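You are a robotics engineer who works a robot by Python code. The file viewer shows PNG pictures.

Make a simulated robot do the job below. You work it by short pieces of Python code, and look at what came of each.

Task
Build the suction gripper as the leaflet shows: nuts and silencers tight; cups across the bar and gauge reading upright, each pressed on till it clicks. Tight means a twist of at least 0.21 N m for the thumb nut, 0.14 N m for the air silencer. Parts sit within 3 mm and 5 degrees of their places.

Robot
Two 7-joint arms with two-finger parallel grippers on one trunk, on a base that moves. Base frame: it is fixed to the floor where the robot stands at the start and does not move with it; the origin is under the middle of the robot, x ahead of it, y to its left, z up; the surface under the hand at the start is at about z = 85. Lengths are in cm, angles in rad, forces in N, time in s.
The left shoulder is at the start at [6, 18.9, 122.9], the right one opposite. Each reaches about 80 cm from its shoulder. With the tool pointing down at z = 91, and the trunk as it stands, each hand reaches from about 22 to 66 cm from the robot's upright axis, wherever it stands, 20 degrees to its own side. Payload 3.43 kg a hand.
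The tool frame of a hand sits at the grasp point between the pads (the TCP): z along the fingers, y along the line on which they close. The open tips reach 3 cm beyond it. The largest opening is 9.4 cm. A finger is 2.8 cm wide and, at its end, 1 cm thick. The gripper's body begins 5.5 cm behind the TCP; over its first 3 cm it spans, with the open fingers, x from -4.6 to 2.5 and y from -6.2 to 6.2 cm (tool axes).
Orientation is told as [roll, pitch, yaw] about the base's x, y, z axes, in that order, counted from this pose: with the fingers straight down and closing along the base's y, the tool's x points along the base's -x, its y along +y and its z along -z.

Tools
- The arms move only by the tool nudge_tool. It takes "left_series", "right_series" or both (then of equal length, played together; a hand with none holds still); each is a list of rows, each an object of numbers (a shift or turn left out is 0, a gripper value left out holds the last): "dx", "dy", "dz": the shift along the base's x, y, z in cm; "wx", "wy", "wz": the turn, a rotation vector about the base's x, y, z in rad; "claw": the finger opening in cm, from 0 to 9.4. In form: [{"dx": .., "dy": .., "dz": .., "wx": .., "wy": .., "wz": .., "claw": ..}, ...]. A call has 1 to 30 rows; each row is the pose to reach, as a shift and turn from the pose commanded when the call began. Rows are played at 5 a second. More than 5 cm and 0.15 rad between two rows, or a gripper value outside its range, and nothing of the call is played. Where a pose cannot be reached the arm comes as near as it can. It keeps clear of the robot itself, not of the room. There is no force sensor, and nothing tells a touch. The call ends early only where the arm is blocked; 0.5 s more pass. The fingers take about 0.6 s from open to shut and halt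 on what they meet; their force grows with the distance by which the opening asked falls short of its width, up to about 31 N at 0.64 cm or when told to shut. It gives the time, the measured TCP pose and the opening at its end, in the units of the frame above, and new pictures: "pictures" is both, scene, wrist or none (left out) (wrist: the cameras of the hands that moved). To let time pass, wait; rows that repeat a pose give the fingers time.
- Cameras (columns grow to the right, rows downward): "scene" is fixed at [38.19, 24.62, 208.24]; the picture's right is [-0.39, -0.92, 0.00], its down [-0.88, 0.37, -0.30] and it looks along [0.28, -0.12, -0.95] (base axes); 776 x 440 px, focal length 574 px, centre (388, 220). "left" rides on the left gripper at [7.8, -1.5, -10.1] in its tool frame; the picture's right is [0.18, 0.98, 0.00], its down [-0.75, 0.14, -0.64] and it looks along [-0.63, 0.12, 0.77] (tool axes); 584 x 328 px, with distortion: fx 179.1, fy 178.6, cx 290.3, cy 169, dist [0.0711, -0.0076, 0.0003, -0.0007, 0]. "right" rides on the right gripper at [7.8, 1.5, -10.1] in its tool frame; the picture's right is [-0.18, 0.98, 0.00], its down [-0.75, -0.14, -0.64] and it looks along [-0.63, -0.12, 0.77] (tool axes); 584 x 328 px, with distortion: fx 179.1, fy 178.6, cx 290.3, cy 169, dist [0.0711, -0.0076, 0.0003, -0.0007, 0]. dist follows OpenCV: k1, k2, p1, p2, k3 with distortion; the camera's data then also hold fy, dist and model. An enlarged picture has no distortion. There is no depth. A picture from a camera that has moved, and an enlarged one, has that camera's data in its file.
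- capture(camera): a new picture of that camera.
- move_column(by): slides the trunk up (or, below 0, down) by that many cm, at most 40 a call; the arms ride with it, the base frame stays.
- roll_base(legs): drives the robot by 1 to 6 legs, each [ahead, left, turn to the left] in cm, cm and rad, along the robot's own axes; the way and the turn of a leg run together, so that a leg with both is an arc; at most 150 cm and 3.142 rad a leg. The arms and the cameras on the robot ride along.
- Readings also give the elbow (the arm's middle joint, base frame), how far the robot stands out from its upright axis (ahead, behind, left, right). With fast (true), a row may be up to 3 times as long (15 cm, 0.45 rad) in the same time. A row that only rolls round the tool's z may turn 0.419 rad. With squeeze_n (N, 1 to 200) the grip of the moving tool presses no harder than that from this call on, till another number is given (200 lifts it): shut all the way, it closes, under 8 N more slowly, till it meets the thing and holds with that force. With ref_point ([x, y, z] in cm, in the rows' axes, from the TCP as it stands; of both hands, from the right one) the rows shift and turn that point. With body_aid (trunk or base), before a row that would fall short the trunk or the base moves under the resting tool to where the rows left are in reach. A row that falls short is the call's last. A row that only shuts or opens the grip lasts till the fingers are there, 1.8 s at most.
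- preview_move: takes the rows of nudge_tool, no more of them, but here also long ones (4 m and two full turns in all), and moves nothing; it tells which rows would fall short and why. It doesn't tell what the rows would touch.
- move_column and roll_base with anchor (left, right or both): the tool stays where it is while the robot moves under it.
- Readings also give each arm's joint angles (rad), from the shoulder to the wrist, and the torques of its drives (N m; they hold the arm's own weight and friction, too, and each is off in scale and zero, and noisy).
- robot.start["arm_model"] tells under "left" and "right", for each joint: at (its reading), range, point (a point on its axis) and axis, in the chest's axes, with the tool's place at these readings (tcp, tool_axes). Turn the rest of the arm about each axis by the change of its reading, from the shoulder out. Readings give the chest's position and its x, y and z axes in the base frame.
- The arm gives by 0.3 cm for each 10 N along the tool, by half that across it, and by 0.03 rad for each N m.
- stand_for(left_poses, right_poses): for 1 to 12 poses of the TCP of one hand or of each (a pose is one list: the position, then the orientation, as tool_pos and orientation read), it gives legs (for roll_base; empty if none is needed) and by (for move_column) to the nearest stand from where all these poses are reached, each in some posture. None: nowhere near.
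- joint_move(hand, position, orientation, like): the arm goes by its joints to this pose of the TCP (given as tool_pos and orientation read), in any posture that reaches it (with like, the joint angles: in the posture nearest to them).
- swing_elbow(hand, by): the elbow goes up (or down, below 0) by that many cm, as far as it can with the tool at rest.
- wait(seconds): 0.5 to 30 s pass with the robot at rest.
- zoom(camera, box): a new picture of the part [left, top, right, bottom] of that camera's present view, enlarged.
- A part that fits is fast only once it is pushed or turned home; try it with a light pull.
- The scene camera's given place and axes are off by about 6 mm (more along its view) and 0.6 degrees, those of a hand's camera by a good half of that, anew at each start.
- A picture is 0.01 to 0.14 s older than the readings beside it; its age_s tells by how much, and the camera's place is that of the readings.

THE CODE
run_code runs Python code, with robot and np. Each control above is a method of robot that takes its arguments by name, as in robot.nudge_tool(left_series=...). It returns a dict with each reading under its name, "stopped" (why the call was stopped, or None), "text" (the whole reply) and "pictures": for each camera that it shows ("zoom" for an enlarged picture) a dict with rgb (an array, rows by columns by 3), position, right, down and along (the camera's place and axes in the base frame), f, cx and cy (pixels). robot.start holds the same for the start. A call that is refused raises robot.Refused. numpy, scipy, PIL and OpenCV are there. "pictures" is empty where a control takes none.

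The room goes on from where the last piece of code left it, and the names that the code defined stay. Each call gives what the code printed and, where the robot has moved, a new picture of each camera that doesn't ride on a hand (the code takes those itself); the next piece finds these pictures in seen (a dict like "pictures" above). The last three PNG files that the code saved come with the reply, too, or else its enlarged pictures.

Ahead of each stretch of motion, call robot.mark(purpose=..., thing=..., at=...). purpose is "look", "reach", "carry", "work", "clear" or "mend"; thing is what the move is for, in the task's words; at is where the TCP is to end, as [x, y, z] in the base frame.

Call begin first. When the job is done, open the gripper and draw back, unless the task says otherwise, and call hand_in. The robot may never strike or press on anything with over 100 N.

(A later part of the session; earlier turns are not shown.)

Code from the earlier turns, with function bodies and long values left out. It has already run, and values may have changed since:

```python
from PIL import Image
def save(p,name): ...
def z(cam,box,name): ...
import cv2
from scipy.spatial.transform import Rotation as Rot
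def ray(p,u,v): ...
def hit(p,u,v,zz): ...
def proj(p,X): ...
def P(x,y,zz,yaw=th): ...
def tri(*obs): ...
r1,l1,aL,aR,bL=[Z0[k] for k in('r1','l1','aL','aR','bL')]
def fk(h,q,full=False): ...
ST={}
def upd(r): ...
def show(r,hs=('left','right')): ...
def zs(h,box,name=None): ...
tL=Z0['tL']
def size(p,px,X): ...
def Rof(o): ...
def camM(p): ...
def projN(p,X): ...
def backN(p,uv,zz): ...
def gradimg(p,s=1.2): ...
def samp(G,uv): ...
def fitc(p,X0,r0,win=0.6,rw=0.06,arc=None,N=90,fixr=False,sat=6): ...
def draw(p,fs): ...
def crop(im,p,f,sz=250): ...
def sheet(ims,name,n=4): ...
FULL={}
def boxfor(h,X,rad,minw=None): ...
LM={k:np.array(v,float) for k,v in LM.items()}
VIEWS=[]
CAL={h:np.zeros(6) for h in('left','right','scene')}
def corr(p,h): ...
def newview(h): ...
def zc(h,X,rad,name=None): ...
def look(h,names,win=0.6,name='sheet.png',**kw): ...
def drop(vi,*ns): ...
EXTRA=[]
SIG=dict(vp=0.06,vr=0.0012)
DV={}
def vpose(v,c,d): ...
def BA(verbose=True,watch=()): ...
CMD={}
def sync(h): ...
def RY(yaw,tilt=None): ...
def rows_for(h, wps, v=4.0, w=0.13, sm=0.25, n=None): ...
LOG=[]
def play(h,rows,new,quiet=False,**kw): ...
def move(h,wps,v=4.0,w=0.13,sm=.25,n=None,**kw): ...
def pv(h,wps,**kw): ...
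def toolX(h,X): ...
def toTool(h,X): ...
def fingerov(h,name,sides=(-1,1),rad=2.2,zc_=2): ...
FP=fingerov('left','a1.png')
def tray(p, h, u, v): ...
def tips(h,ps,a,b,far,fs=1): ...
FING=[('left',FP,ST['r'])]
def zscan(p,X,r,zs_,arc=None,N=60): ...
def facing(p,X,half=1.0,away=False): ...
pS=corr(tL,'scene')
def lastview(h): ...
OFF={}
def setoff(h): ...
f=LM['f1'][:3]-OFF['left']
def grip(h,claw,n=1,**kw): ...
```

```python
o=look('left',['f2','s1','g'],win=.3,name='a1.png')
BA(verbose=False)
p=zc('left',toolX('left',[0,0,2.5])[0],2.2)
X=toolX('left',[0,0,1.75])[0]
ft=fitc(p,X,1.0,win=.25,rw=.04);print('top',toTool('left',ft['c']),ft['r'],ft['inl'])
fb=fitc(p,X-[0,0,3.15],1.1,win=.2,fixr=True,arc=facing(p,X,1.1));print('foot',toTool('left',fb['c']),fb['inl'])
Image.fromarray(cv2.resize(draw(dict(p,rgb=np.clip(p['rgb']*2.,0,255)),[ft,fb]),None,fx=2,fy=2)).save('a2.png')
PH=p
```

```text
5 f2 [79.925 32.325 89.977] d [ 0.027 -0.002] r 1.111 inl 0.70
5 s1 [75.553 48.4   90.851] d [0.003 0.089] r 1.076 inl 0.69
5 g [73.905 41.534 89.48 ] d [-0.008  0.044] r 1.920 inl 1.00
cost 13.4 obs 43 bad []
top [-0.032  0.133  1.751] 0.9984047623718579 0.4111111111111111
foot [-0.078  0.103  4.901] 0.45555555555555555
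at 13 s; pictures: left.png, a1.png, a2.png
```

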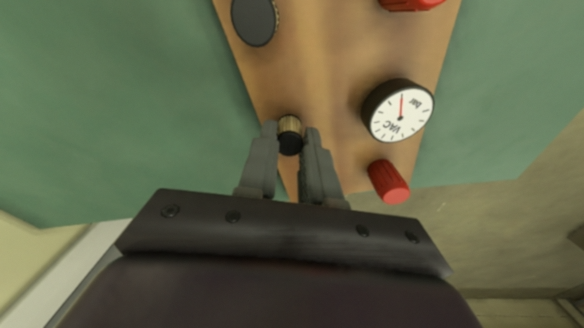

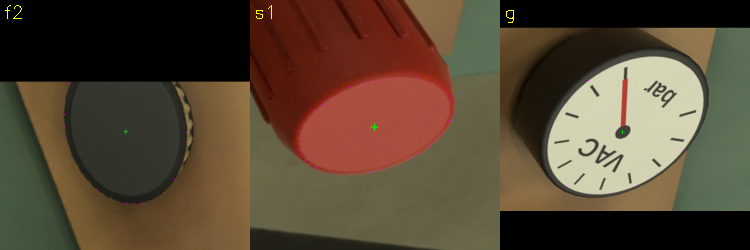

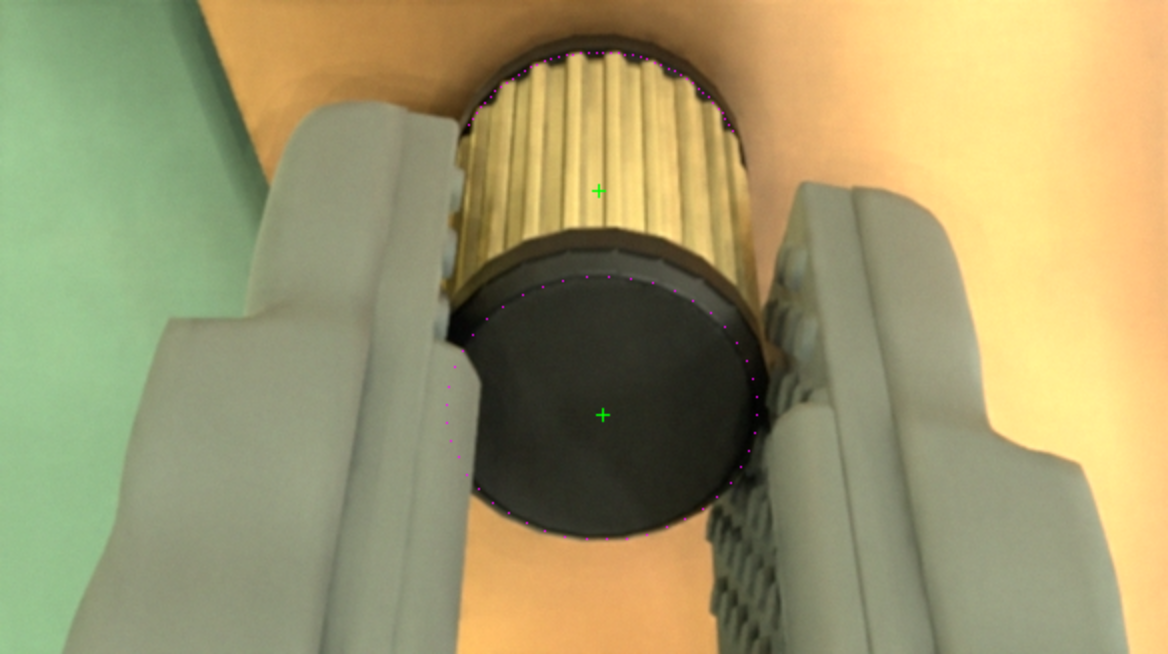

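```python
TOBS=[]
def addtip(h,p,r,uv,side,near):
    R=Rof(r[h+'_orientation']);o,M=p['raw']
    TOBS.append(dict(h=h,o=(o-np.array(r[h+'_tool_pos']))@R,M=R.T@M,xy=np.array([(uv[0]+.5-p['cx'])/p['f'],(uv[1]+.5-p['cy'])/p['f']]),s=side,n=near,op=r[h+'_opening']))
addtip('left',FP[0],FING[0][2],(615/2,120/2),-1,1);addtip('left',FP[1],FING[0][2],(648/2,133/2),1,1);addtip('left',FP[1],FING[0][2],(531/2,458/2),1,-1)
addtip('left',PH,ST['r'],(458/2,120/2),-1,1);addtip('left',PH,ST['r'],(806/2,183/2),1,1)
for t in TOBS: print(t['o'])
FG=np.array([1.33,.05,2.6])
def tipres(C,fg):
    out=[]
    for t in TOBS:
        c=C[t['h']];o=t['o']+t['M']@c[:3];M=t['M']@Rot.from_rotvec(c[3:]).as_matrix()
        X=np.array([t['n']*fg[0],t['s']*(t['op']/2+fg[1]),fg[2]]);cc=(X-o)@M
        out+=list((cc[:2]/cc[2]-t['xy'])*cc[2]/0.03)
    return np.r_[out,(fg[0]-1.35)/.1,(fg[2]-2.75)/.25]
def tipextra(L,C):
    global FG
    fg=FG.copy()
    for it in range(2):
        r0=tipres(C,fg);J=np.stack([(tipres(C,fg+1e-4*e)-r0)/1e-4 for e in np.eye(3)],1);fg=fg-np.linalg.lstsq(J,r0,rcond=None)[0]
    ST['fg']=fg;return tipres(C,fg)
EXTRA[:]=[tipextra]
SIG['vr']=0.002;SIG['vp']=0.07
BA();FG=ST['fg'];print(FG,tipres(CAL,FG))
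setoff('left')
c=CMD['left']['p'];t=LM['pL'][:3]-OFF['left']
robot.mark(purpose='carry',thing='filter',at=[float(t[0]),float(t[1]),98.0])
pv('left',[([c[0],c[1],98],None,None),([74,28,104],0.5,None),([t[0],t[1],104],-0.33,None)])
r=move('left',[([c[0],c[1],97],None,None),([75,28,104.5],0.5,None),([t[0]+1,t[1]+2,104.5],-0.3,None),([t[0],t[1],103],-0.33,None)])
o=look('left',['pL','pR','h1','h2','h3','stL','stR','bL','bR'],win=.5,name='a1.png')
```

```text
[  7.57   -1.492 -10.099]
[  7.57   -1.492 -10.099]
[  7.57   -1.492 -10.099]
[  7.619  -1.474 -10.097]
[  7.619  -1.474 -10.097]
left [0.156 0.028 0.282] [-4.312  1.92  -2.898] sd [0.037 0.109 0.144] [2.392 2.297 2.401]
right [ 0.023  0.035 -0.126] [1.554 2.135 3.252] sd [0.191 0.201 0.191] [3.541 2.779 2.62 ]
scene [ 0.284 -0.205 -0.757] [ 3.79  -0.199  0.769] sd [0.331 0.377 0.263] [3.012 2.732 2.193]
bL [80.71  18.062 88.906] sd [0.097 0.085 0.203]
bR [ 70.401 -12.288  88.907] sd [0.135 0.135 0.203]
f1 [81.778 39.164 89.992] sd [0.071 0.076 0.189]
f2 [79.916 32.243 89.991] sd [0.071 0.073 0.189]
g [73.937 41.406 89.477] sd [0.063 0.069 0.172]
h1 [58.634 11.848 93.774] sd [0.094 0.097 0.188]
h2 [55.731  3.306 93.774] sd [0.106 0.117 0.188]
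h3 [52.83  -5.232 93.774] sd [0.122 0.137 0.188]
n1 [ 75.598 -26.038  87.952] sd [0.167 0.163 0.244]
n2 [ 72.93  -44.911  87.952] sd [0.203 0.222 0.244]
pL [63.952  7.618 95.003] sd [0.1   0.098 0.182]
pR [59.634 -5.089 95.003] sd [0.118 0.127 0.182]
s1 [75.574 48.227 90.85 ] sd [0.065 0.075 0.174]
s2 [72.266 34.612 90.85 ] sd [0.068 0.07  0.175]
stL [67.025 16.415 97.999] sd [0.532 0.168 2.013]
stR [ 56.678 -14.002  97.999] sd [0.363 0.71  2.013]
cost 16.0 obs 43 bad []
 view 2 right [-0.004  0.003  0.009] [ 0.621  0.161 -0.194]
 view 3 left [ 0.087 -0.031  0.043] [-0.809 -1.451  0.457]
 view 4 left [-0.068  0.017 -0.016] [-0.039  0.208  0.205]
 view 5 left [-0.014 -0.005 -0.027] [-0.102 -0.133  0.057]
[1.358 0.089 2.722] [-0.106 -1.244  0.364 -0.791 -0.107 -0.113  0.073  1.128 -0.321  0.926
  0.084 -0.113]
off [-0.195  0.108  0.116]
14 every row is in reach
t 16.6 left [64.14, 7.45, 103.18] yaw -0.330 err [-0.007 -0.06   0.18 ] [ 3.162 -0.023  1.998] open 2.07 q7 0.11 tau [0.5, -11.04, -6.98, -1.95, 0.08, -0.04, -0.03] 
6 pL [63.883  7.769 95.003] d [-0.069  0.151] r 1.180 inl 0.73
6 pR [59.579 -4.888 95.003] d [-0.055  0.201] r 1.186 inl 0.89
6 h1 [58.569 12.013 93.774] d [-0.065  0.166] r 0.486 inl 0.96
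6 h2 [55.683  3.501 93.774] d [-0.049  0.195] r 0.485 inl 0.58
h3 out of view
6 stL [67.026 16.693 97.999] d [0.001 0.278] r 0.301 inl 0.94
stR out of view
6 bL [80.655 18.215 88.906] d [-0.055  0.153] r 0.473 inl 1.00
6 bR [ 70.335 -12.109  88.907] d [-0.066  0.179] r 0.478 inl 1.00
at 17 s; pictures: scene, left.png, a1.png
```

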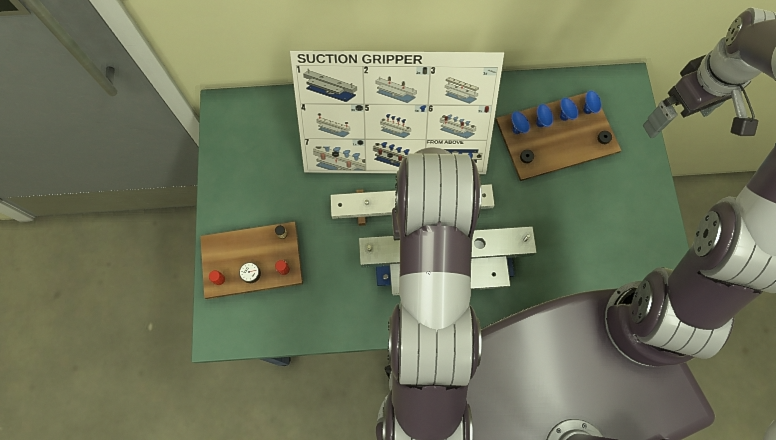

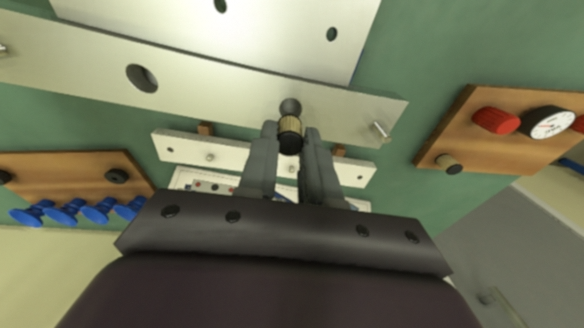

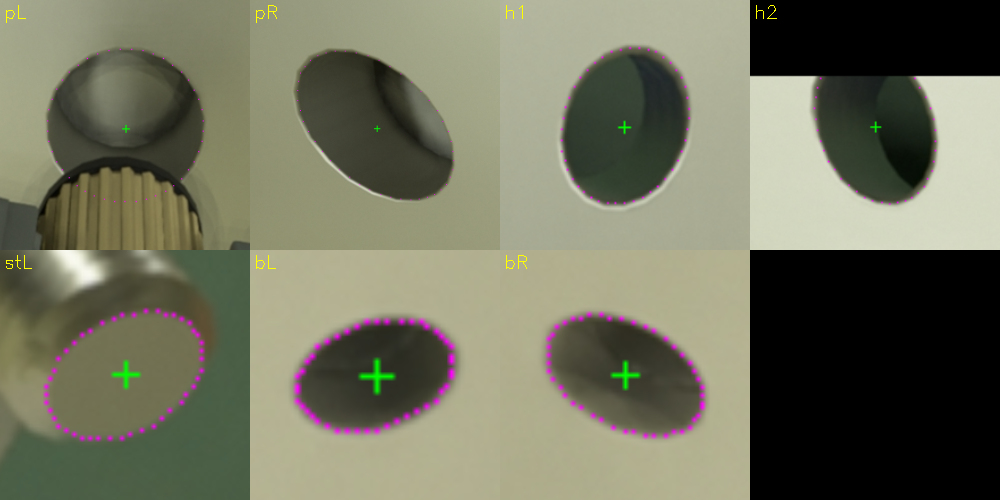

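```python
for i,v in enumerate(VIEWS):
    if v['h']=='scene': continue
    X,A=fk(v['h'],v['q'])
    print(i,v['h'],(v['o']-v['tp'])@v['R'],Rot.from_matrix(v['R'].T@v['M']).as_rotvec(),'fk-tp',X+v['chest']-v['tp'],Rot.from_matrix(A@v['R'].T).as_rotvec()*1000)
p1=robot.capture(camera='left');p2=robot.capture(camera='left')
print(p1['text'],[repr(x) for x in p1['pictures']['left']['position']],p2['pictures']['left']['position'],[repr(x) for x in p1['pictures']['left']['right']])
for h,c,y,r in LOG: print(np.array(r[h+'_tool_pos'])-c, fk(h,r[h+'_joint angles'])[0]+[27.45,2.44,130.85]-c, r['chest position'],r['chest axes'][0])
```

```text
1 left [  7.744  -1.511 -10.036] [-0.579 -0.483  1.322] fk-tp [-0.024  0.086 -0.071] [-1.198 -0.468  4.712]
2 right [ 7.624  1.357 -9.923] [-0.502 -0.61   1.674] fk-tp [ 0.206  0.032 -0.032] [-2.053 -1.419  4.27 ]
3 left [  7.743  -1.419 -10.032] [-0.58  -0.48   1.324] fk-tp [0.014 0.06  0.068] [-0.311 -3.315  2.252]
4 left [  7.57   -1.492 -10.099] [-0.582 -0.482  1.325] fk-tp [0.083 0.125 0.123] [ 1.708 -3.783 -0.056]
5 left [  7.619  -1.474 -10.097] [-0.579 -0.484  1.323] fk-tp [0.125 0.149 0.155] [ 0.311 -5.562  2.498]
6 left [  7.67   -1.393 -10.037] [-0.583 -0.482  1.324] fk-tp [-0.009  0.054  0.041] [-0.626 -1.36   3.241]
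taken ['np.float64(56.43)', 'np.float64(8.57)', 'np.float64(113.22)'] [ 56.43   8.57 113.22] ['np.float64(0.1408)', 'np.float64(0.99)', 'np.float64(0.0039)']
[-0.09  0.07  0.06] [-0.116  0.11   0.128] [27.49, 2.46, 130.85] [1.0, -0.0015, -0.0016]
[-0.18 -0.1   0.  ] [-0.177 -0.005  0.123] [27.53, 2.47, 130.85] [1.0, -0.0015, -0.0019]
[-0.191  0.073  0.143] [-0.232  0.141  0.234] [27.53, 2.47, 130.85] [1.0, -0.0015, -0.0019]
[-0.181  0.113  0.143] [-0.136  0.232  0.298] [27.53, 2.47, 130.85] [1.0, -0.0015, -0.0019]
[-0.007 -0.06   0.18 ] [-0.026  0.135  0.221] [27.46, 2.3, 130.85] [1.0, -0.0014, -0.0015]
at 17 s; pictures: none, as the robot has not moved
```

```python
def orth(M):
    U,_,Vt=np.linalg.svd(M);return U@Vt
MNT={'left':(np.array([7.7,-1.47,-10.07]),Rot.from_rotvec([-0.5806,-0.4822,1.3236]).as_matrix()),
     'right':(np.array([7.7,1.47,-10.07]),orth(np.array([[-0.183,0.983,0],[-0.7535,-0.1403,-0.642],[-0.631,-0.1175,0.7665]]).T))}
print(Rot.from_matrix(MNT['right'][1]).as_rotvec())
def fuse(v):
    m,Mm=MNT[v['h']]
    if 'rawv' not in v: v['rawv']=(v['o'].copy(),v['M'].copy(),v['tp'].copy(),v['R'].copy())
    o,M,tp,R=v['rawv'];R2=M@Mm.T;Ra=orth(R+R2);ta=(tp+o-R2@m)/2
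    v['tp']=ta;v['R']=Ra;v['o']=ta+Ra@m;v['M']=Ra@Mm
for v in VIEWS:
    if v['h']!='scene': fuse(v)
for t in TOBS: t['o'],t['M']=MNT[t['h']]
CUR={'left':6,'right':2,'scene':0}
def tpose(h,vi=None):
    vi=CUR[h] if vi is None else vi;v=VIEWS[vi];d=DV.get(vi,np.zeros(6))
    return v['tp']+d[:3],Rot.from_rotvec(d[3:]).as_matrix()@v['R']
def corr(p,h,vi=None):
    vi=p.get('vi',CUR[h]) if vi is None else vi
    q=dict(p);o,M=vpose(VIEWS[vi],CAL[h],DV.get(vi,np.zeros(6)));q['position']=o;q['right'],q['down'],q['along']=M.T;q['vi']=vi;q['hand']=h
    return q
def newview(h):
    p=robot.capture(camera=h)['pictures'][h];save(p,h+'.png')
    if h!='scene':
        w=VIEWS[CUR[h]];r=ST['r']
        if not(np.allclose(w['rawv'][0],p['position']) and np.allclose(w['rawv'][2],r[h+'_tool_pos'])):
            v=dict(h=h,o=np.array(p['position'],float),M=camM(p),tp=np.array(r[h+'_tool_pos']),R=Rof(r[h+'_orientation']),q=r[h+'_joint angles'],chest=r.get('chest position'),cmd=dict(CMD[h]))
            fuse(v);VIEWS.append(v);CUR[h]=len(VIEWS)-1
    FULL[h]=corr(p,h);return CUR[h]
def toolX(h,X):
    t,R=tpose(h);return t+np.atleast_2d(X)@R.T
def toTool(h,X):
    t,R=tpose(h);return (np.array(X)-t)@R
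def setoff(h):
    t,R=tpose(h);OFF[h]=t-CMD[h]['p'];print('off',OFF[h],'rot',Rot.from_matrix(R@CMD[h]['R'].T).as_rotvec()*1000)
def addtip(h,p,op,uv,side,near):
    TOBS.append(dict(h=h,o=MNT[h][0],M=MNT[h][1],xy=np.array([(uv[0]+.5-p['cx'])/p['f'],(uv[1]+.5-p['cy'])/p['f']]),s=side,n=near,op=op))
SIG['vp']=0.06;SIG['vr']=0.0015
BA(verbose=False)
o=look('left',['pL','pR','h1','h2','stL','bL','bR','f2','g','n1'],win=.25,name='a1.png')
BA();FG=ST['fg'];print(FG);setoff('left')
def big(p,fs,name,gain=1.5): Image.fromarray(cv2.resize(draw(dict(p,rgb=np.clip(p['rgb']*float(gain),0,255)),fs),None,fx=2,fy=2)).save(name)
def infilter(zt):
    newview('left');p=zc('left',toolX('left',[0,0,3.5])[0],2.2)
    X=toolX('left',[0,0,zt])[0]
    ft=fitc(p,X-[0,0,.1],1.1,win=.25,fixr=True,arc=facing(p,X,.8,True));print('top far',toTool('left',ft['c']),ft['inl'])
    fm=fitc(p,X-[0,0,.35],1.1,win=.15,fixr=True,arc=facing(p,X,1.1));print('cap low',toTool('left',fm['c']),fm['inl'])
    fb=fitc(p,X-[0,0,3.1],1.1,win=.08,fixr=True,arc=facing(p,X,1.1));print('foot',toTool('left',fb['c']),fb['inl'])
    big(p,[ft,fm,fb],'a2.png');return p
p=infilter(1.75)
```

```text
[-0.506 -0.609  1.675]
cost 11.4 obs 50 bad []
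6 pL [63.968  7.66  95.052] d [ 0.004 -0.007] r 1.184 inl 0.76
6 pR [59.634 -5.013 95.052] d [ 0.003 -0.001] r 1.187 inl 0.86
6 h1 [58.639 11.92  93.857] d [-0.007  0.004] r 0.486 inl 0.98
6 h2 [55.741  3.399 93.857] d [0.001 0.003] r 0.487 inl 0.60
6 stL [66.981 16.481 98.27 ] d [-0.002  0.003] r 0.298 inl 0.94
6 bL [80.731 18.092 88.955] d [0.002 0.001] r 0.472 inl 1.00
6 bR [ 70.365 -12.22   88.954] d [-0.007 -0.001] r 0.479 inl 1.00
6 f2 [80.084 32.388 90.048] d [0.126 0.128] r 1.087 inl 0.88
6 g [73.963 41.365 89.551] d [-0.03  -0.057] r 1.913 inl 1.00
6 n1 [ 75.539 -25.972  87.988] d [-0.01  -0.007] r 0.411 inl 0.97
left [0.107 0.15  0.299] [-3.161  2.035 -1.271] sd [0.026 0.103 0.131] [1.754 1.599 1.656]
right [ 0.086 -0.014 -0.102] [2.684 0.215 3.981] sd [0.134 0.18  0.171] [3.053 2.148 2.168]
scene [ 0.239 -0.217 -0.684] [ 3.732 -0.208  2.64 ] sd [0.257 0.283 0.193] [2.319 2.155 1.662]
bL [80.721 18.091 88.977] sd [0.074 0.053 0.168]
bR [ 70.361 -12.205  88.977] sd [0.104 0.077 0.168]
f1 [81.794 39.151 90.139] sd [0.06  0.058 0.167]
f2 [79.934 32.262 90.14 ] sd [0.059 0.052 0.167]
g [73.997 41.418 89.551] sd [0.051 0.051 0.162]
h1 [58.642 11.924 93.883] sd [0.069 0.047 0.162]
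h2 [55.737  3.405 93.883] sd [0.079 0.058 0.162]
h3 [52.82  -5.117 93.883] sd [0.092 0.072 0.162]
n1 [ 75.529 -25.949  88.012] sd [0.129 0.103 0.183]
n2 [ 72.83  -44.787  88.012] sd [0.158 0.149 0.183]
pL [63.961  7.673 95.076] sd [0.075 0.049 0.158]
pR [59.625 -4.998 95.076] sd [0.089 0.067 0.158]
s1 [75.645 48.226 90.929] sd [0.054 0.06  0.165]
s2 [72.319 34.629 90.929] sd [0.057 0.05  0.165]
stL [66.98  16.481 98.292] sd [0.069 0.046 0.164]
stR [ 56.613 -13.816  98.292] sd [0.104 0.08  0.164]
cost 15.5 obs 53 bad []
 view 3 left [ 0.038 -0.02   0.023] [-0.46  -0.563  0.4  ]
 view 4 left [-0.048  0.029 -0.011] [ 0.088  0.046 -0.087]
 view 5 left [-0.006 -0.027 -0.031] [-0.04  -0.141 -0.101]
 view 6 left [ 0.03  -0.011  0.025] [ 0.235  0.29  -0.124]
[1.349 0.096 2.739]
off [ 0.056 -0.032  0.193] rot [ 4.023 -0.382  1.94 ]
top far [0.037 0.02  1.85 ] 0.9555555555555556
cap low [0.048 0.02  2.1  ] 0.9222222222222223
foot [-0.015  0.03   4.85 ] 0.4666666666666667
at 17 s; pictures: a1.png, left.png, a2.png
```

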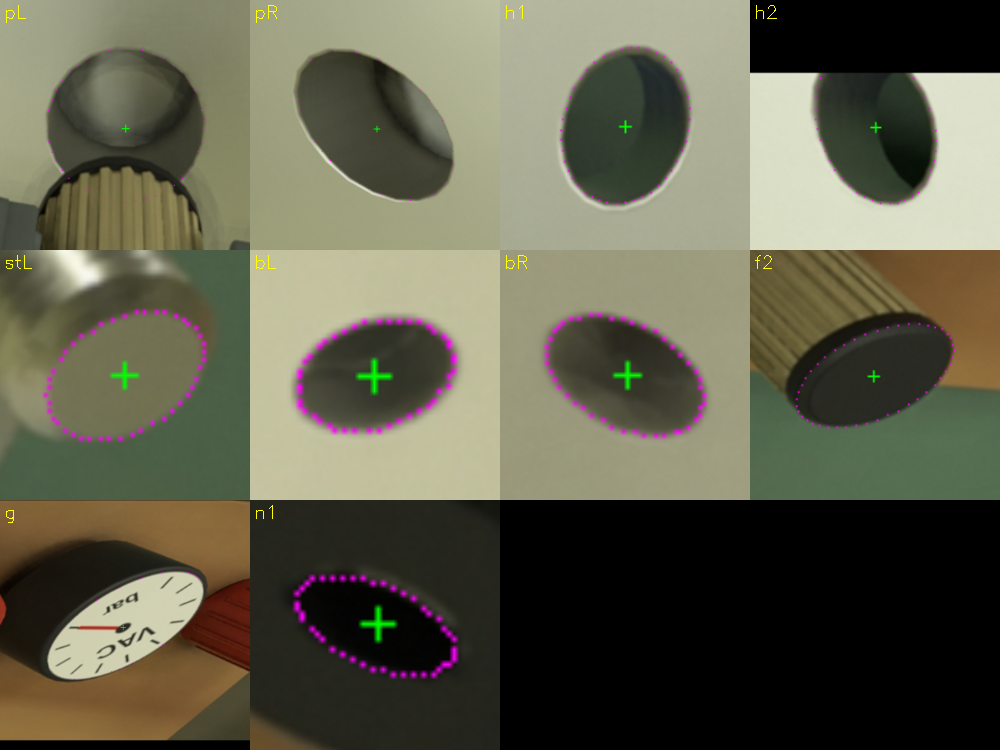

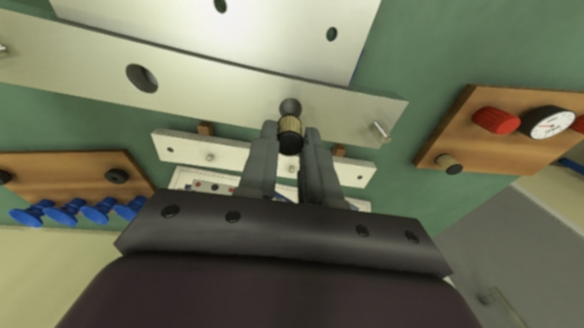

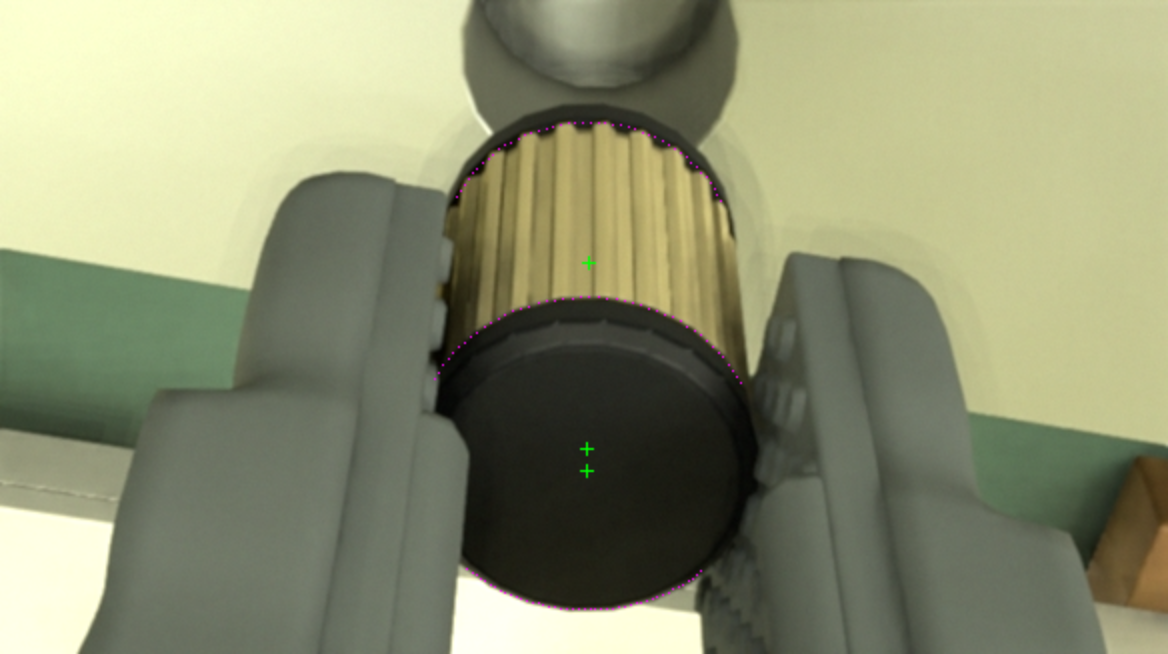

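```python
t5,R5=tpose('left',5);inh=(LM['f1'][:3]-t5)@R5;print('in hand',inh)
X=toolX('left',inh)[0]
print(zscan(p,X,1.1,np.arange(X[2]-3.6,X[2]+.5,.02),facing(p,X)),X[2])
def aim(h,inh,target):
    # commanded TCP that puts tool-frame point inh on target, orientation as now
    t,R=tpose(h);return np.array(target)-R@np.array(inh)-(t-CMD[h]['p'])
foot=inh+[0,0,3.08];foot[1]=0.02
g=aim('left',foot,LM['pL'][:3]+[0,0,.35]);print(g)
r=move('left',[(g+[0,0,.8],None,None),(g,None,None)],v=1.5)
o=look('left',['pR','h1','stL','bL','bR'],win=.25,name='a1.png')
BA(verbose=False);setoff('left')
print('pocket in tool',toTool('left',LM['pL'][:3]),'foot',foot)
p=zc('left',toolX('left',[0,0,4.5])[0],2.0)
def circ(p,c,r): a=np.linspace(0,6.283,120);return dict(c=np.array(c),curve=projN(p,np.array(c)+r*np.c_[np.cos(a),np.sin(a),0*a]))
big(p,[circ(p,LM['pL'][:3],1.19),circ(p,toolX('left',foot)[0],1.1)],'a2.png')
```

```text
in hand [ 0.268 -0.149  1.691]
[(99.1, 0.72), (99.04, 0.7), (98.92, 0.6), (101.5, 0.56)] 101.50129238249882
[ 64.151   7.581 100.004]
t 18.5 left [64.09, 7.68, 100.11] yaw -0.330 err [-0.061  0.099  0.106] [ 3.162 -0.023  1.998] open 2.07 q7 0.113 tau [-0.32, -11.75, -7.04, -2.09, -0.03, -0.04, 0.02] 
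7 pR [59.616 -5.015 95.076] d [-0.01  -0.017] r 1.182 inl 0.91
7 h1 [58.63  11.934 93.883] d [-0.012  0.01 ] r 0.489 inl 0.89
7 stL [66.996 16.503 98.292] d [0.016 0.021] r 0.298 inl 0.98
7 bL [80.739 18.11  88.977] d [0.017 0.019] r 0.472 inl 1.00
7 bR [ 70.336 -12.203  88.977] d [-0.025  0.002] r 0.478 inl 1.00
cost 16.0 obs 58 bad []
off [-0.019  0.143  0.06 ] rot [3.874 0.2   2.271]
pocket in tool [ 0.145 -0.122  4.977] foot [0.268 0.02  4.771]
at 19 s; pictures: scene, left.png, a1.png, a2.png
```

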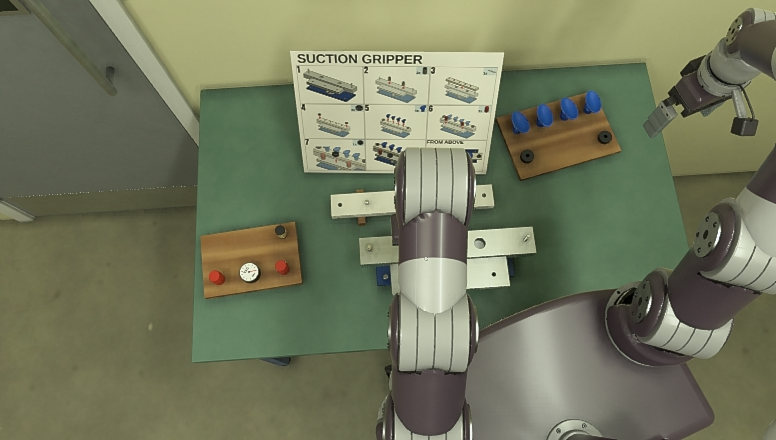

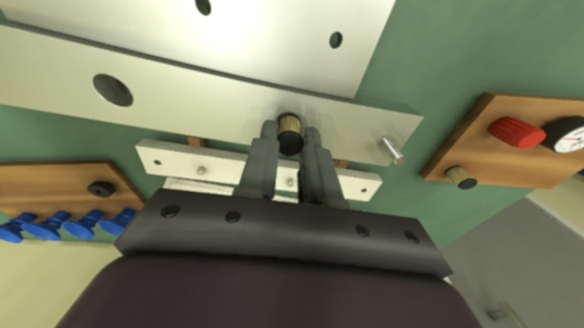

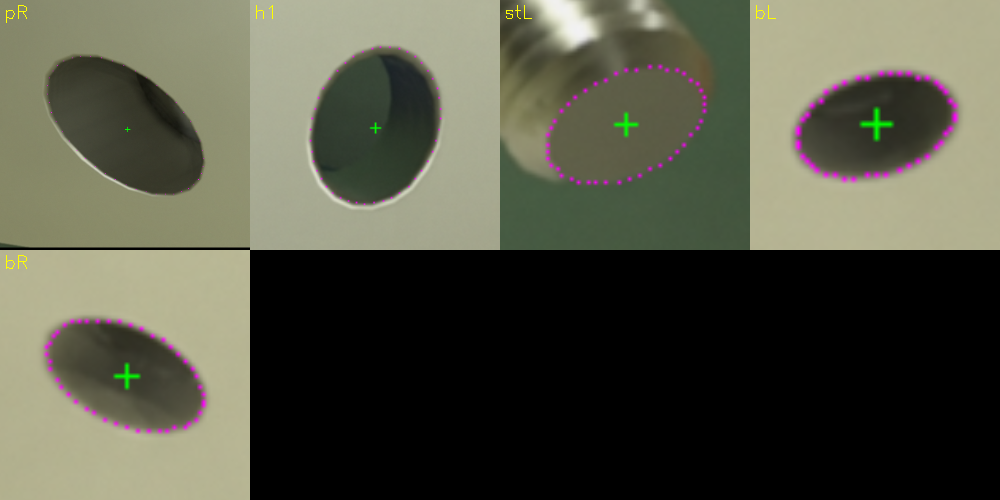

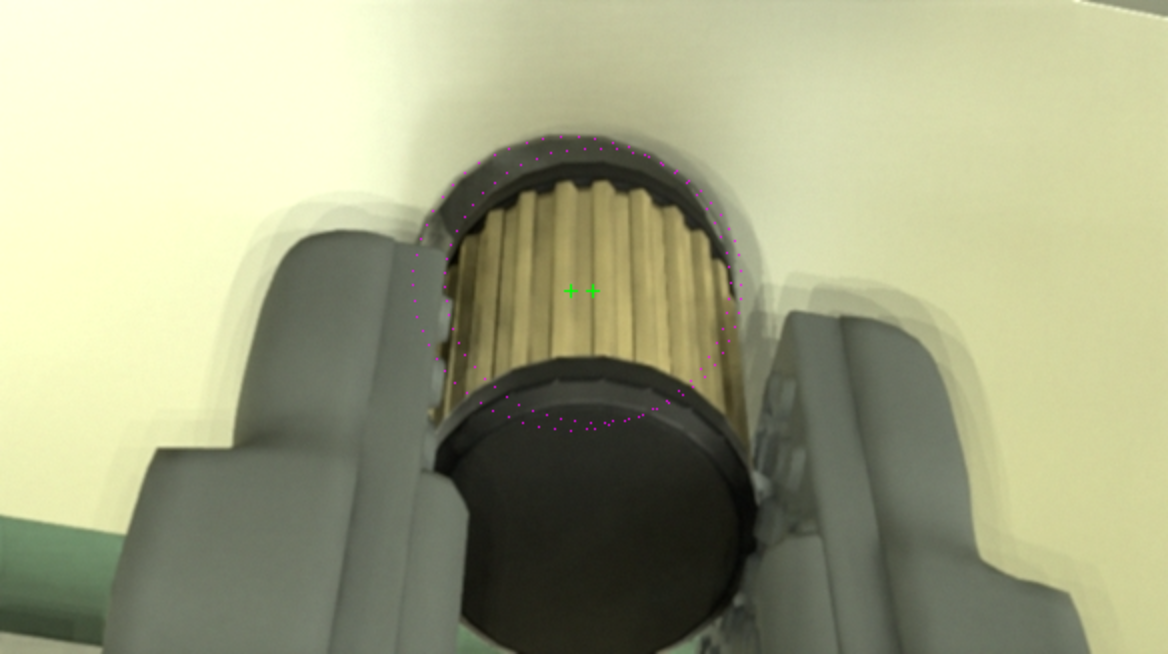

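```python
foot=np.array([0.21,0.02,4.77])
g=aim('left',foot,LM['pL'][:3]+[0,0,.12]);print(g-CMD['left']['p'])
r=move('left',[(g,None,None)],n=2)
o=look('left',['pR','h1','stL','bL','bR'],win=.25,name='a1.png')
BA(verbose=False);setoff('left')
print('pocket in tool',toTool('left',LM['pL'][:3]),'foot',foot)
p=zc('left',toolX('left',[0,0,4.5])[0],2.0)
big(p,[circ(p,LM['pL'][:3],1.19),circ(p,toolX('left',foot)[0],1.1)],'a2.png')
```

```text
[ 0.016 -0.155 -0.087]
t 19.1 left [64.07, 7.49, 99.9] yaw -0.330 err [-0.097  0.064 -0.017] [ 3.162 -0.023  1.998] open 2.07 q7 0.119 tau [-0.06, -11.54, -7.51, -1.86, 0.1, -0.12, -0.05] 
8 pR [59.593 -5.047 95.087] d [-0.025 -0.05 ] r 1.182 inl 0.94
8 h1 [58.603 11.891 93.892] d [-0.033 -0.034] r 0.488 inl 0.94
8 stL [66.956 16.457 98.302] d [-0.018 -0.024] r 0.297 inl 0.90
8 bL [80.702 18.058 88.987] d [-0.013 -0.03 ] r 0.474 inl 1.00
8 bR [ 70.319 -12.252  88.986] d [-0.03  -0.046] r 0.479 inl 1.00
cost 16.7 obs 63 bad []
off [-0.053  0.159 -0.019] rot [4.56  1.055 1.967]
pocket in tool [0.178 0.001 4.809] foot [0.21 0.02 4.77]
at 19 s; pictures: scene, left.png, a1.png, a2.png
```

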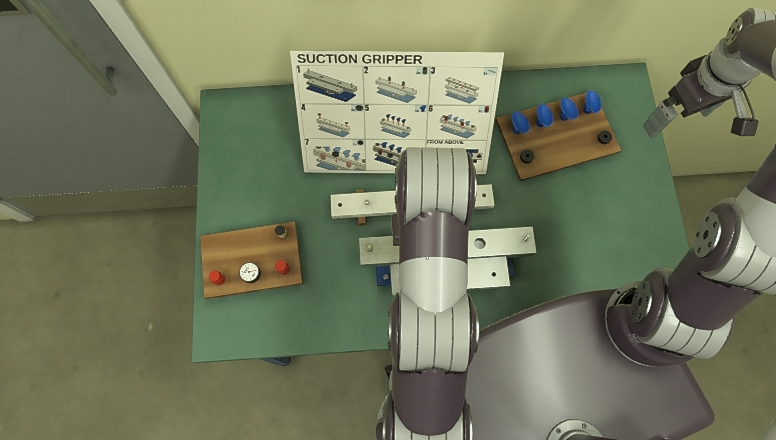

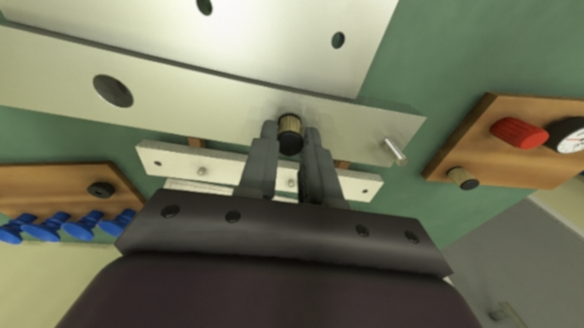

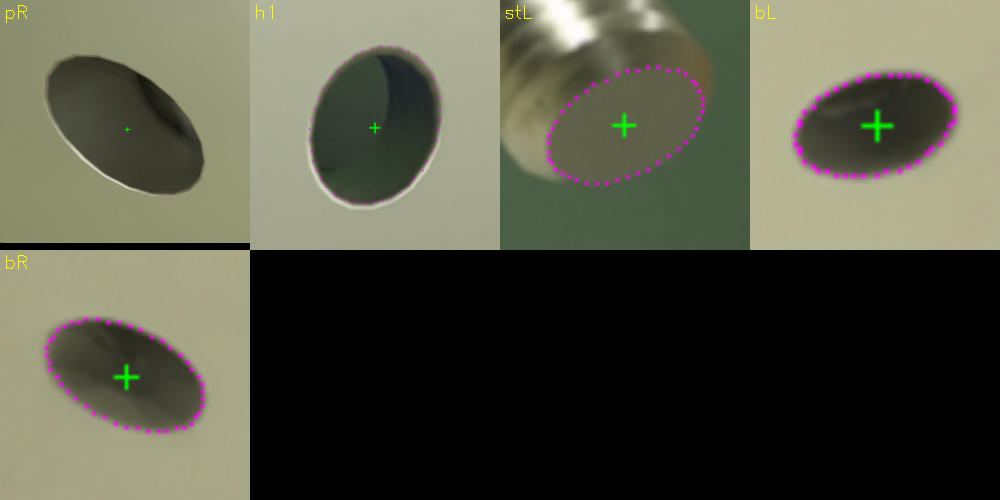

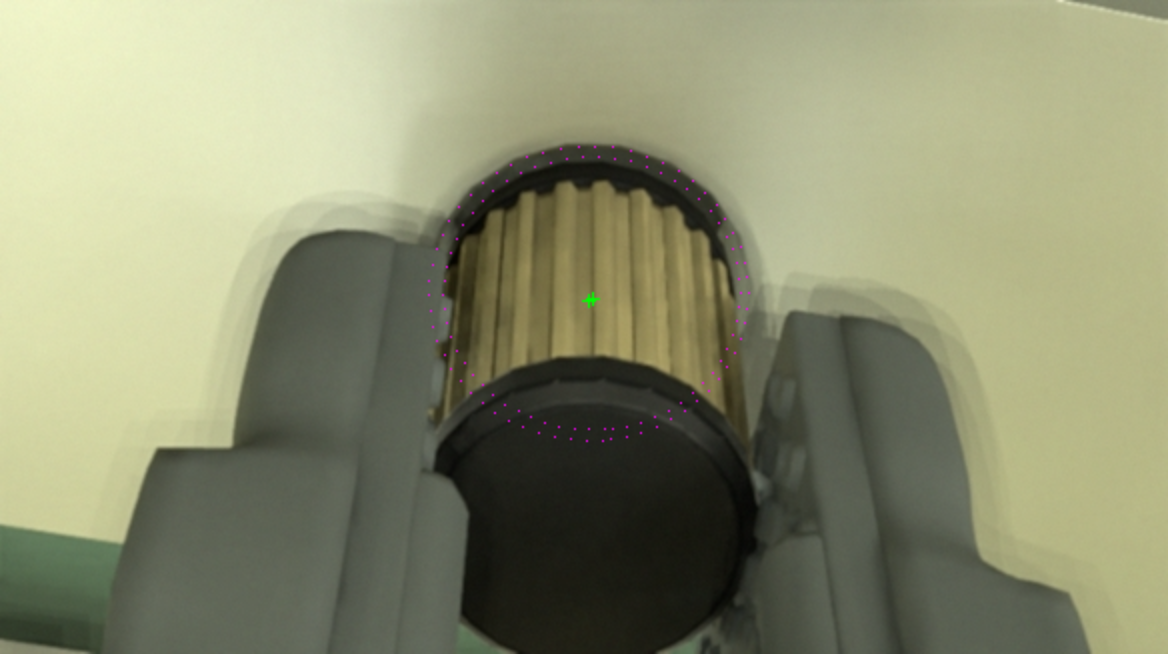

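```python
c=CMD['left']['p']
r=move('left',[(c+[0.02,-0.02,-1.95],None,None)],v=.5)
o=look('left',['pR','h1','stL','bL','bR'],win=.25,name='a1.png')
BA(verbose=False);setoff('left')
print('pocket in tool',toTool('left',LM['pL'][:3]),'foot',foot)
p=zc('left',toolX('left',[0,0,3])[0],2.0)
big(p,[circ(p,LM['pL'][:3],1.19),circ(p,toolX('left',[.25,.02,1.6])[0],1.1)],'a2.png')
```

```text
t 20.8 left [64.17, 7.47, 98.05] yaw -0.330 err [-0.017  0.064  0.083] [ 2.516 -1.916  2.001] open 2.07 q7 0.141 tau [-0.84, -11.64, -7.01, -1.44, 0.04, -0.13, 0.02] 
9 pR [59.584 -4.937 95.089] d [-0.019  0.071] r 1.175 inl 0.92
9 h1 [58.596 11.899 93.893] d [-0.025 -0.019] r 0.487 inl 0.91
9 stL [66.864 16.415 98.305] d [-0.098 -0.058] r 0.293 inl 0.90
9 bL [80.603 18.047 88.987] d [-0.102 -0.03 ] r 0.471 inl 1.00
9 bR [ 70.29  -12.157  88.986] d [-0.041  0.064] r 0.477 inl 1.00
cost 18.1 obs 68 bad []
off [-0.047  0.077  0.127] rot [ 3.881 -1.618  2.323]
pocket in tool [0.247 0.096 3.018] foot [0.21 0.02 4.77]
at 21 s; pictures: scene, left.png, a1.png, a2.png
```

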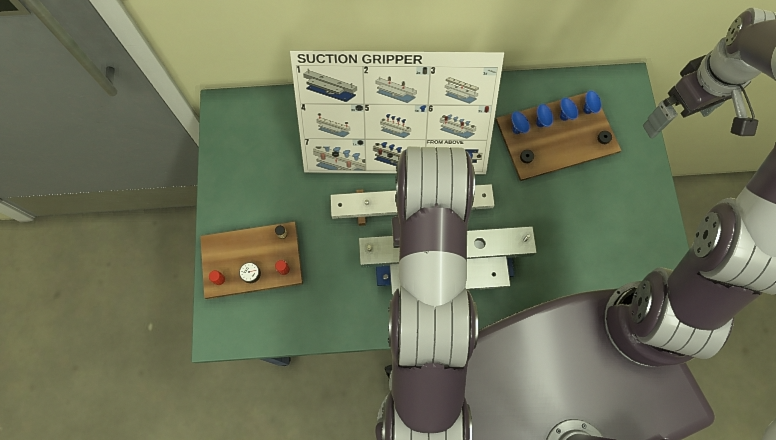

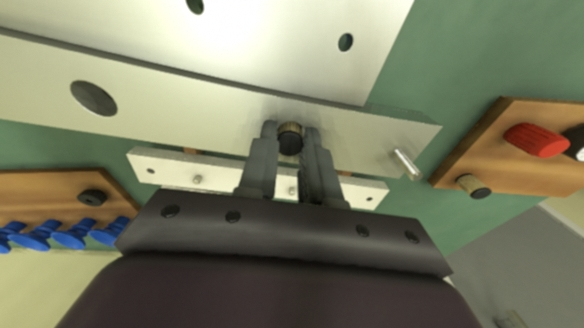

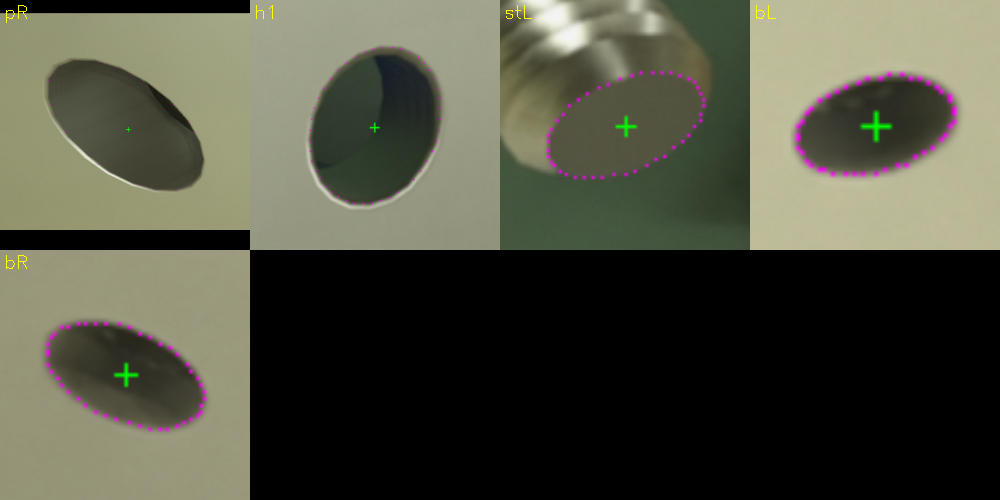

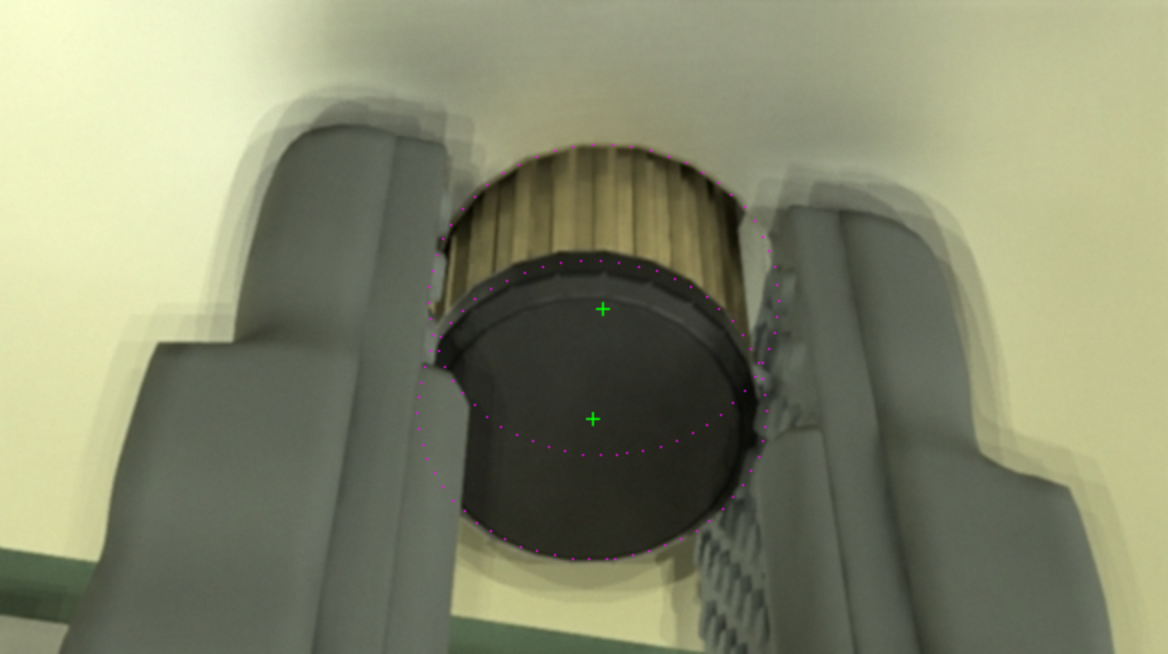

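```python
robot.mark(purpose='clear',thing='filter',at=[64.2,7.5,101.5])
c=CMD['left']['p']
r=move('left',[(c+[0,0,.15],None,3.4),(c+[0,0,3.5],None,4.6)],v=1.0,sm=.05)
o=look('left',['pR','h1','stL','bL','bR'],win=.25,name='a1.png')
BA(verbose=False);setoff('left')
X=LM['pL'][:3]
p=zc('left',X+[0,0,.7],2.0)
print(zscan(p,X,1.1,np.arange(X[2],X[2]+2,.02),facing(p,X)),zscan(p,X,1.1,np.arange(X[2],X[2]+2,.02),facing(p,X,.8,True)),X[2])
big(p,[circ(p,X,1.19),circ(p,X+[0,0,1],1.1)],'a2.png')
```

```text
t 22.4 left [64.21, 7.51, 101.39] yaw -0.330 err [ 0.023  0.104 -0.077] [2.882 5.357 2.997] open 4.59 q7 0.089 tau [-0.42, -11.26, -7.42, -2.37, 0.06, 0.0, 0.01] 
10 pR [59.556 -4.928 95.076] d [-0.047  0.082] r 1.181 inl 0.91
10 h1 [58.553 11.967 93.88 ] d [-0.069  0.049] r 0.487 inl 0.98
10 stL [66.87  16.514 98.292] d [-0.095  0.039] r 0.297 inl 0.91
10 bL [80.584 18.154 88.974] d [-0.125  0.075] r 0.465 inl 0.69
10 bR [ 70.262 -12.105  88.973] d [-0.071  0.115] r 0.475 inl 1.00
cost 21.0 obs 73 bad []
off [-0.013  0.057  0.009] rot [1.95  4.801 0.025]
[(96.0, 0.61), (96.12, 0.58), (95.36, 0.56), (96.2, 0.53)] [(96.24, 0.69), (96.16, 0.68), (96.48, 0.39), (96.7, 0.39)] 95.07512374427967
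at 22 s; pictures: scene, left.png, a1.png, a2.png
```

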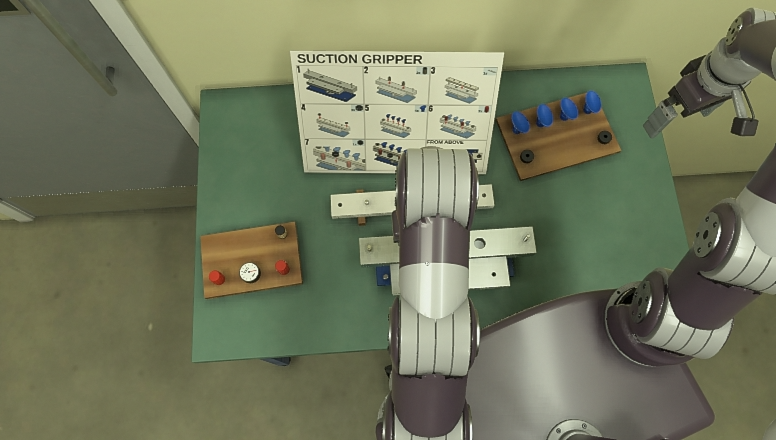

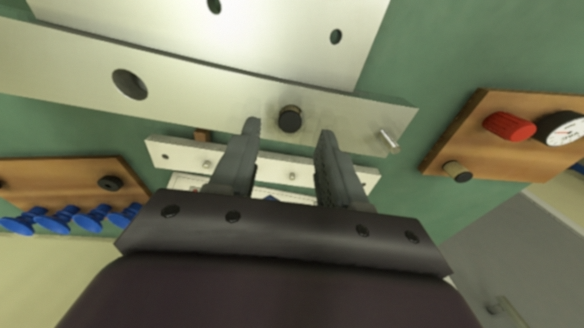

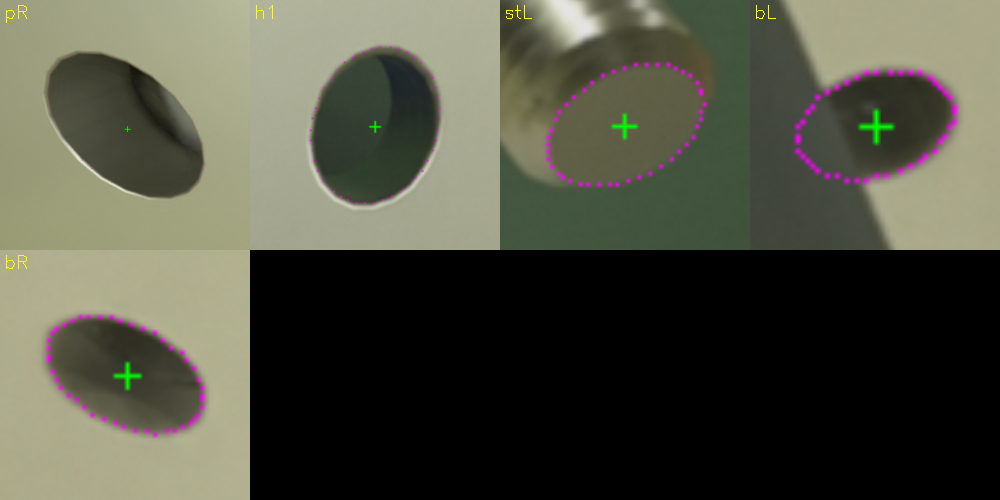

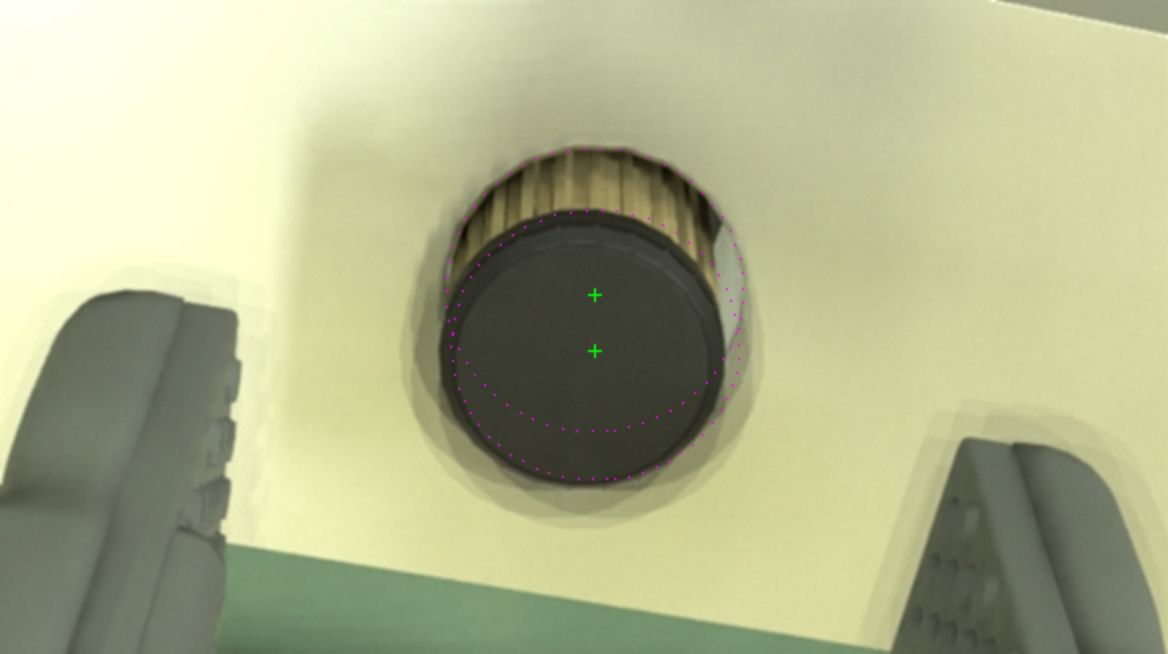

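```python
drop(10,'bL')
f=LM['f2'][:3]
robot.mark(purpose='reach',thing='filter',at=[float(f[0]),float(f[1]),91.9])
c=CMD['left']['p']
r=move('left',[(c+[1,1.5,2.8],None,None),([74,23,104],None,5),([f[0],f[1],99],None,None),([f[0]+.1,f[1],94.6],None,4.6)])
o=look('left',['f2','g','s2','s1','bL'],win=.3,name='a1.png')
BA(verbose=False,watch=('f2',));setoff('left')
p=zc('left',LM['f2'][:3]-[0,0,1],2.0);X=LM['f2'][:3]
ft=fitc(p,X+[0,0,.1],1.1,win=.25,fixr=True,arc=facing(p,X,.8,True));print('top far',ft['c'],ft['inl'])
fm=fitc(p,X-[0,0,.15],1.1,win=.15,fixr=True,arc=facing(p,X,1.1));print('cap low',fm['c'],fm['inl'])
big(p,[ft,fm,circ(p,X-[0,0,3.08],1.1)],'a2.png')
```

```text
t 26.3 left [80.07, 32.14, 94.77] yaw -0.330 err [ 0.044 -0.12   0.17 ] [-4.109  0.344  2.998] open 4.59 q7 -0.565 tau [-0.19, -15.29, -9.12, -4.49, 0.08, -0.09, -0.04] 
11 f2 [79.907 32.168 90.138] d [-0.019 -0.092] r 1.133 inl 0.54
11 g [73.968 41.346 89.551] d [-0.026 -0.075] r 1.921 inl 0.63
s2 out of view
11 s1 [75.619 48.181 90.93 ] d [-0.028 -0.049] r 1.066 inl 0.77
11 bL [80.729 17.937 88.974] d [ 0.024 -0.151] r 0.482 inl 1.00
f2 [79.899 32.235 90.167] sd [0.052 0.036 0.162]
cost 23.1 obs 76 bad []
off [ 0.028 -0.001  0.122] rot [-2.723  1.645  2.456]
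top far [79.864 32.23  90.267] 0.9777777777777777
cap low [79.911 32.223 90.017] 0.9888888888888889
at 26 s; pictures: scene, left.png, a1.png, a2.png
```

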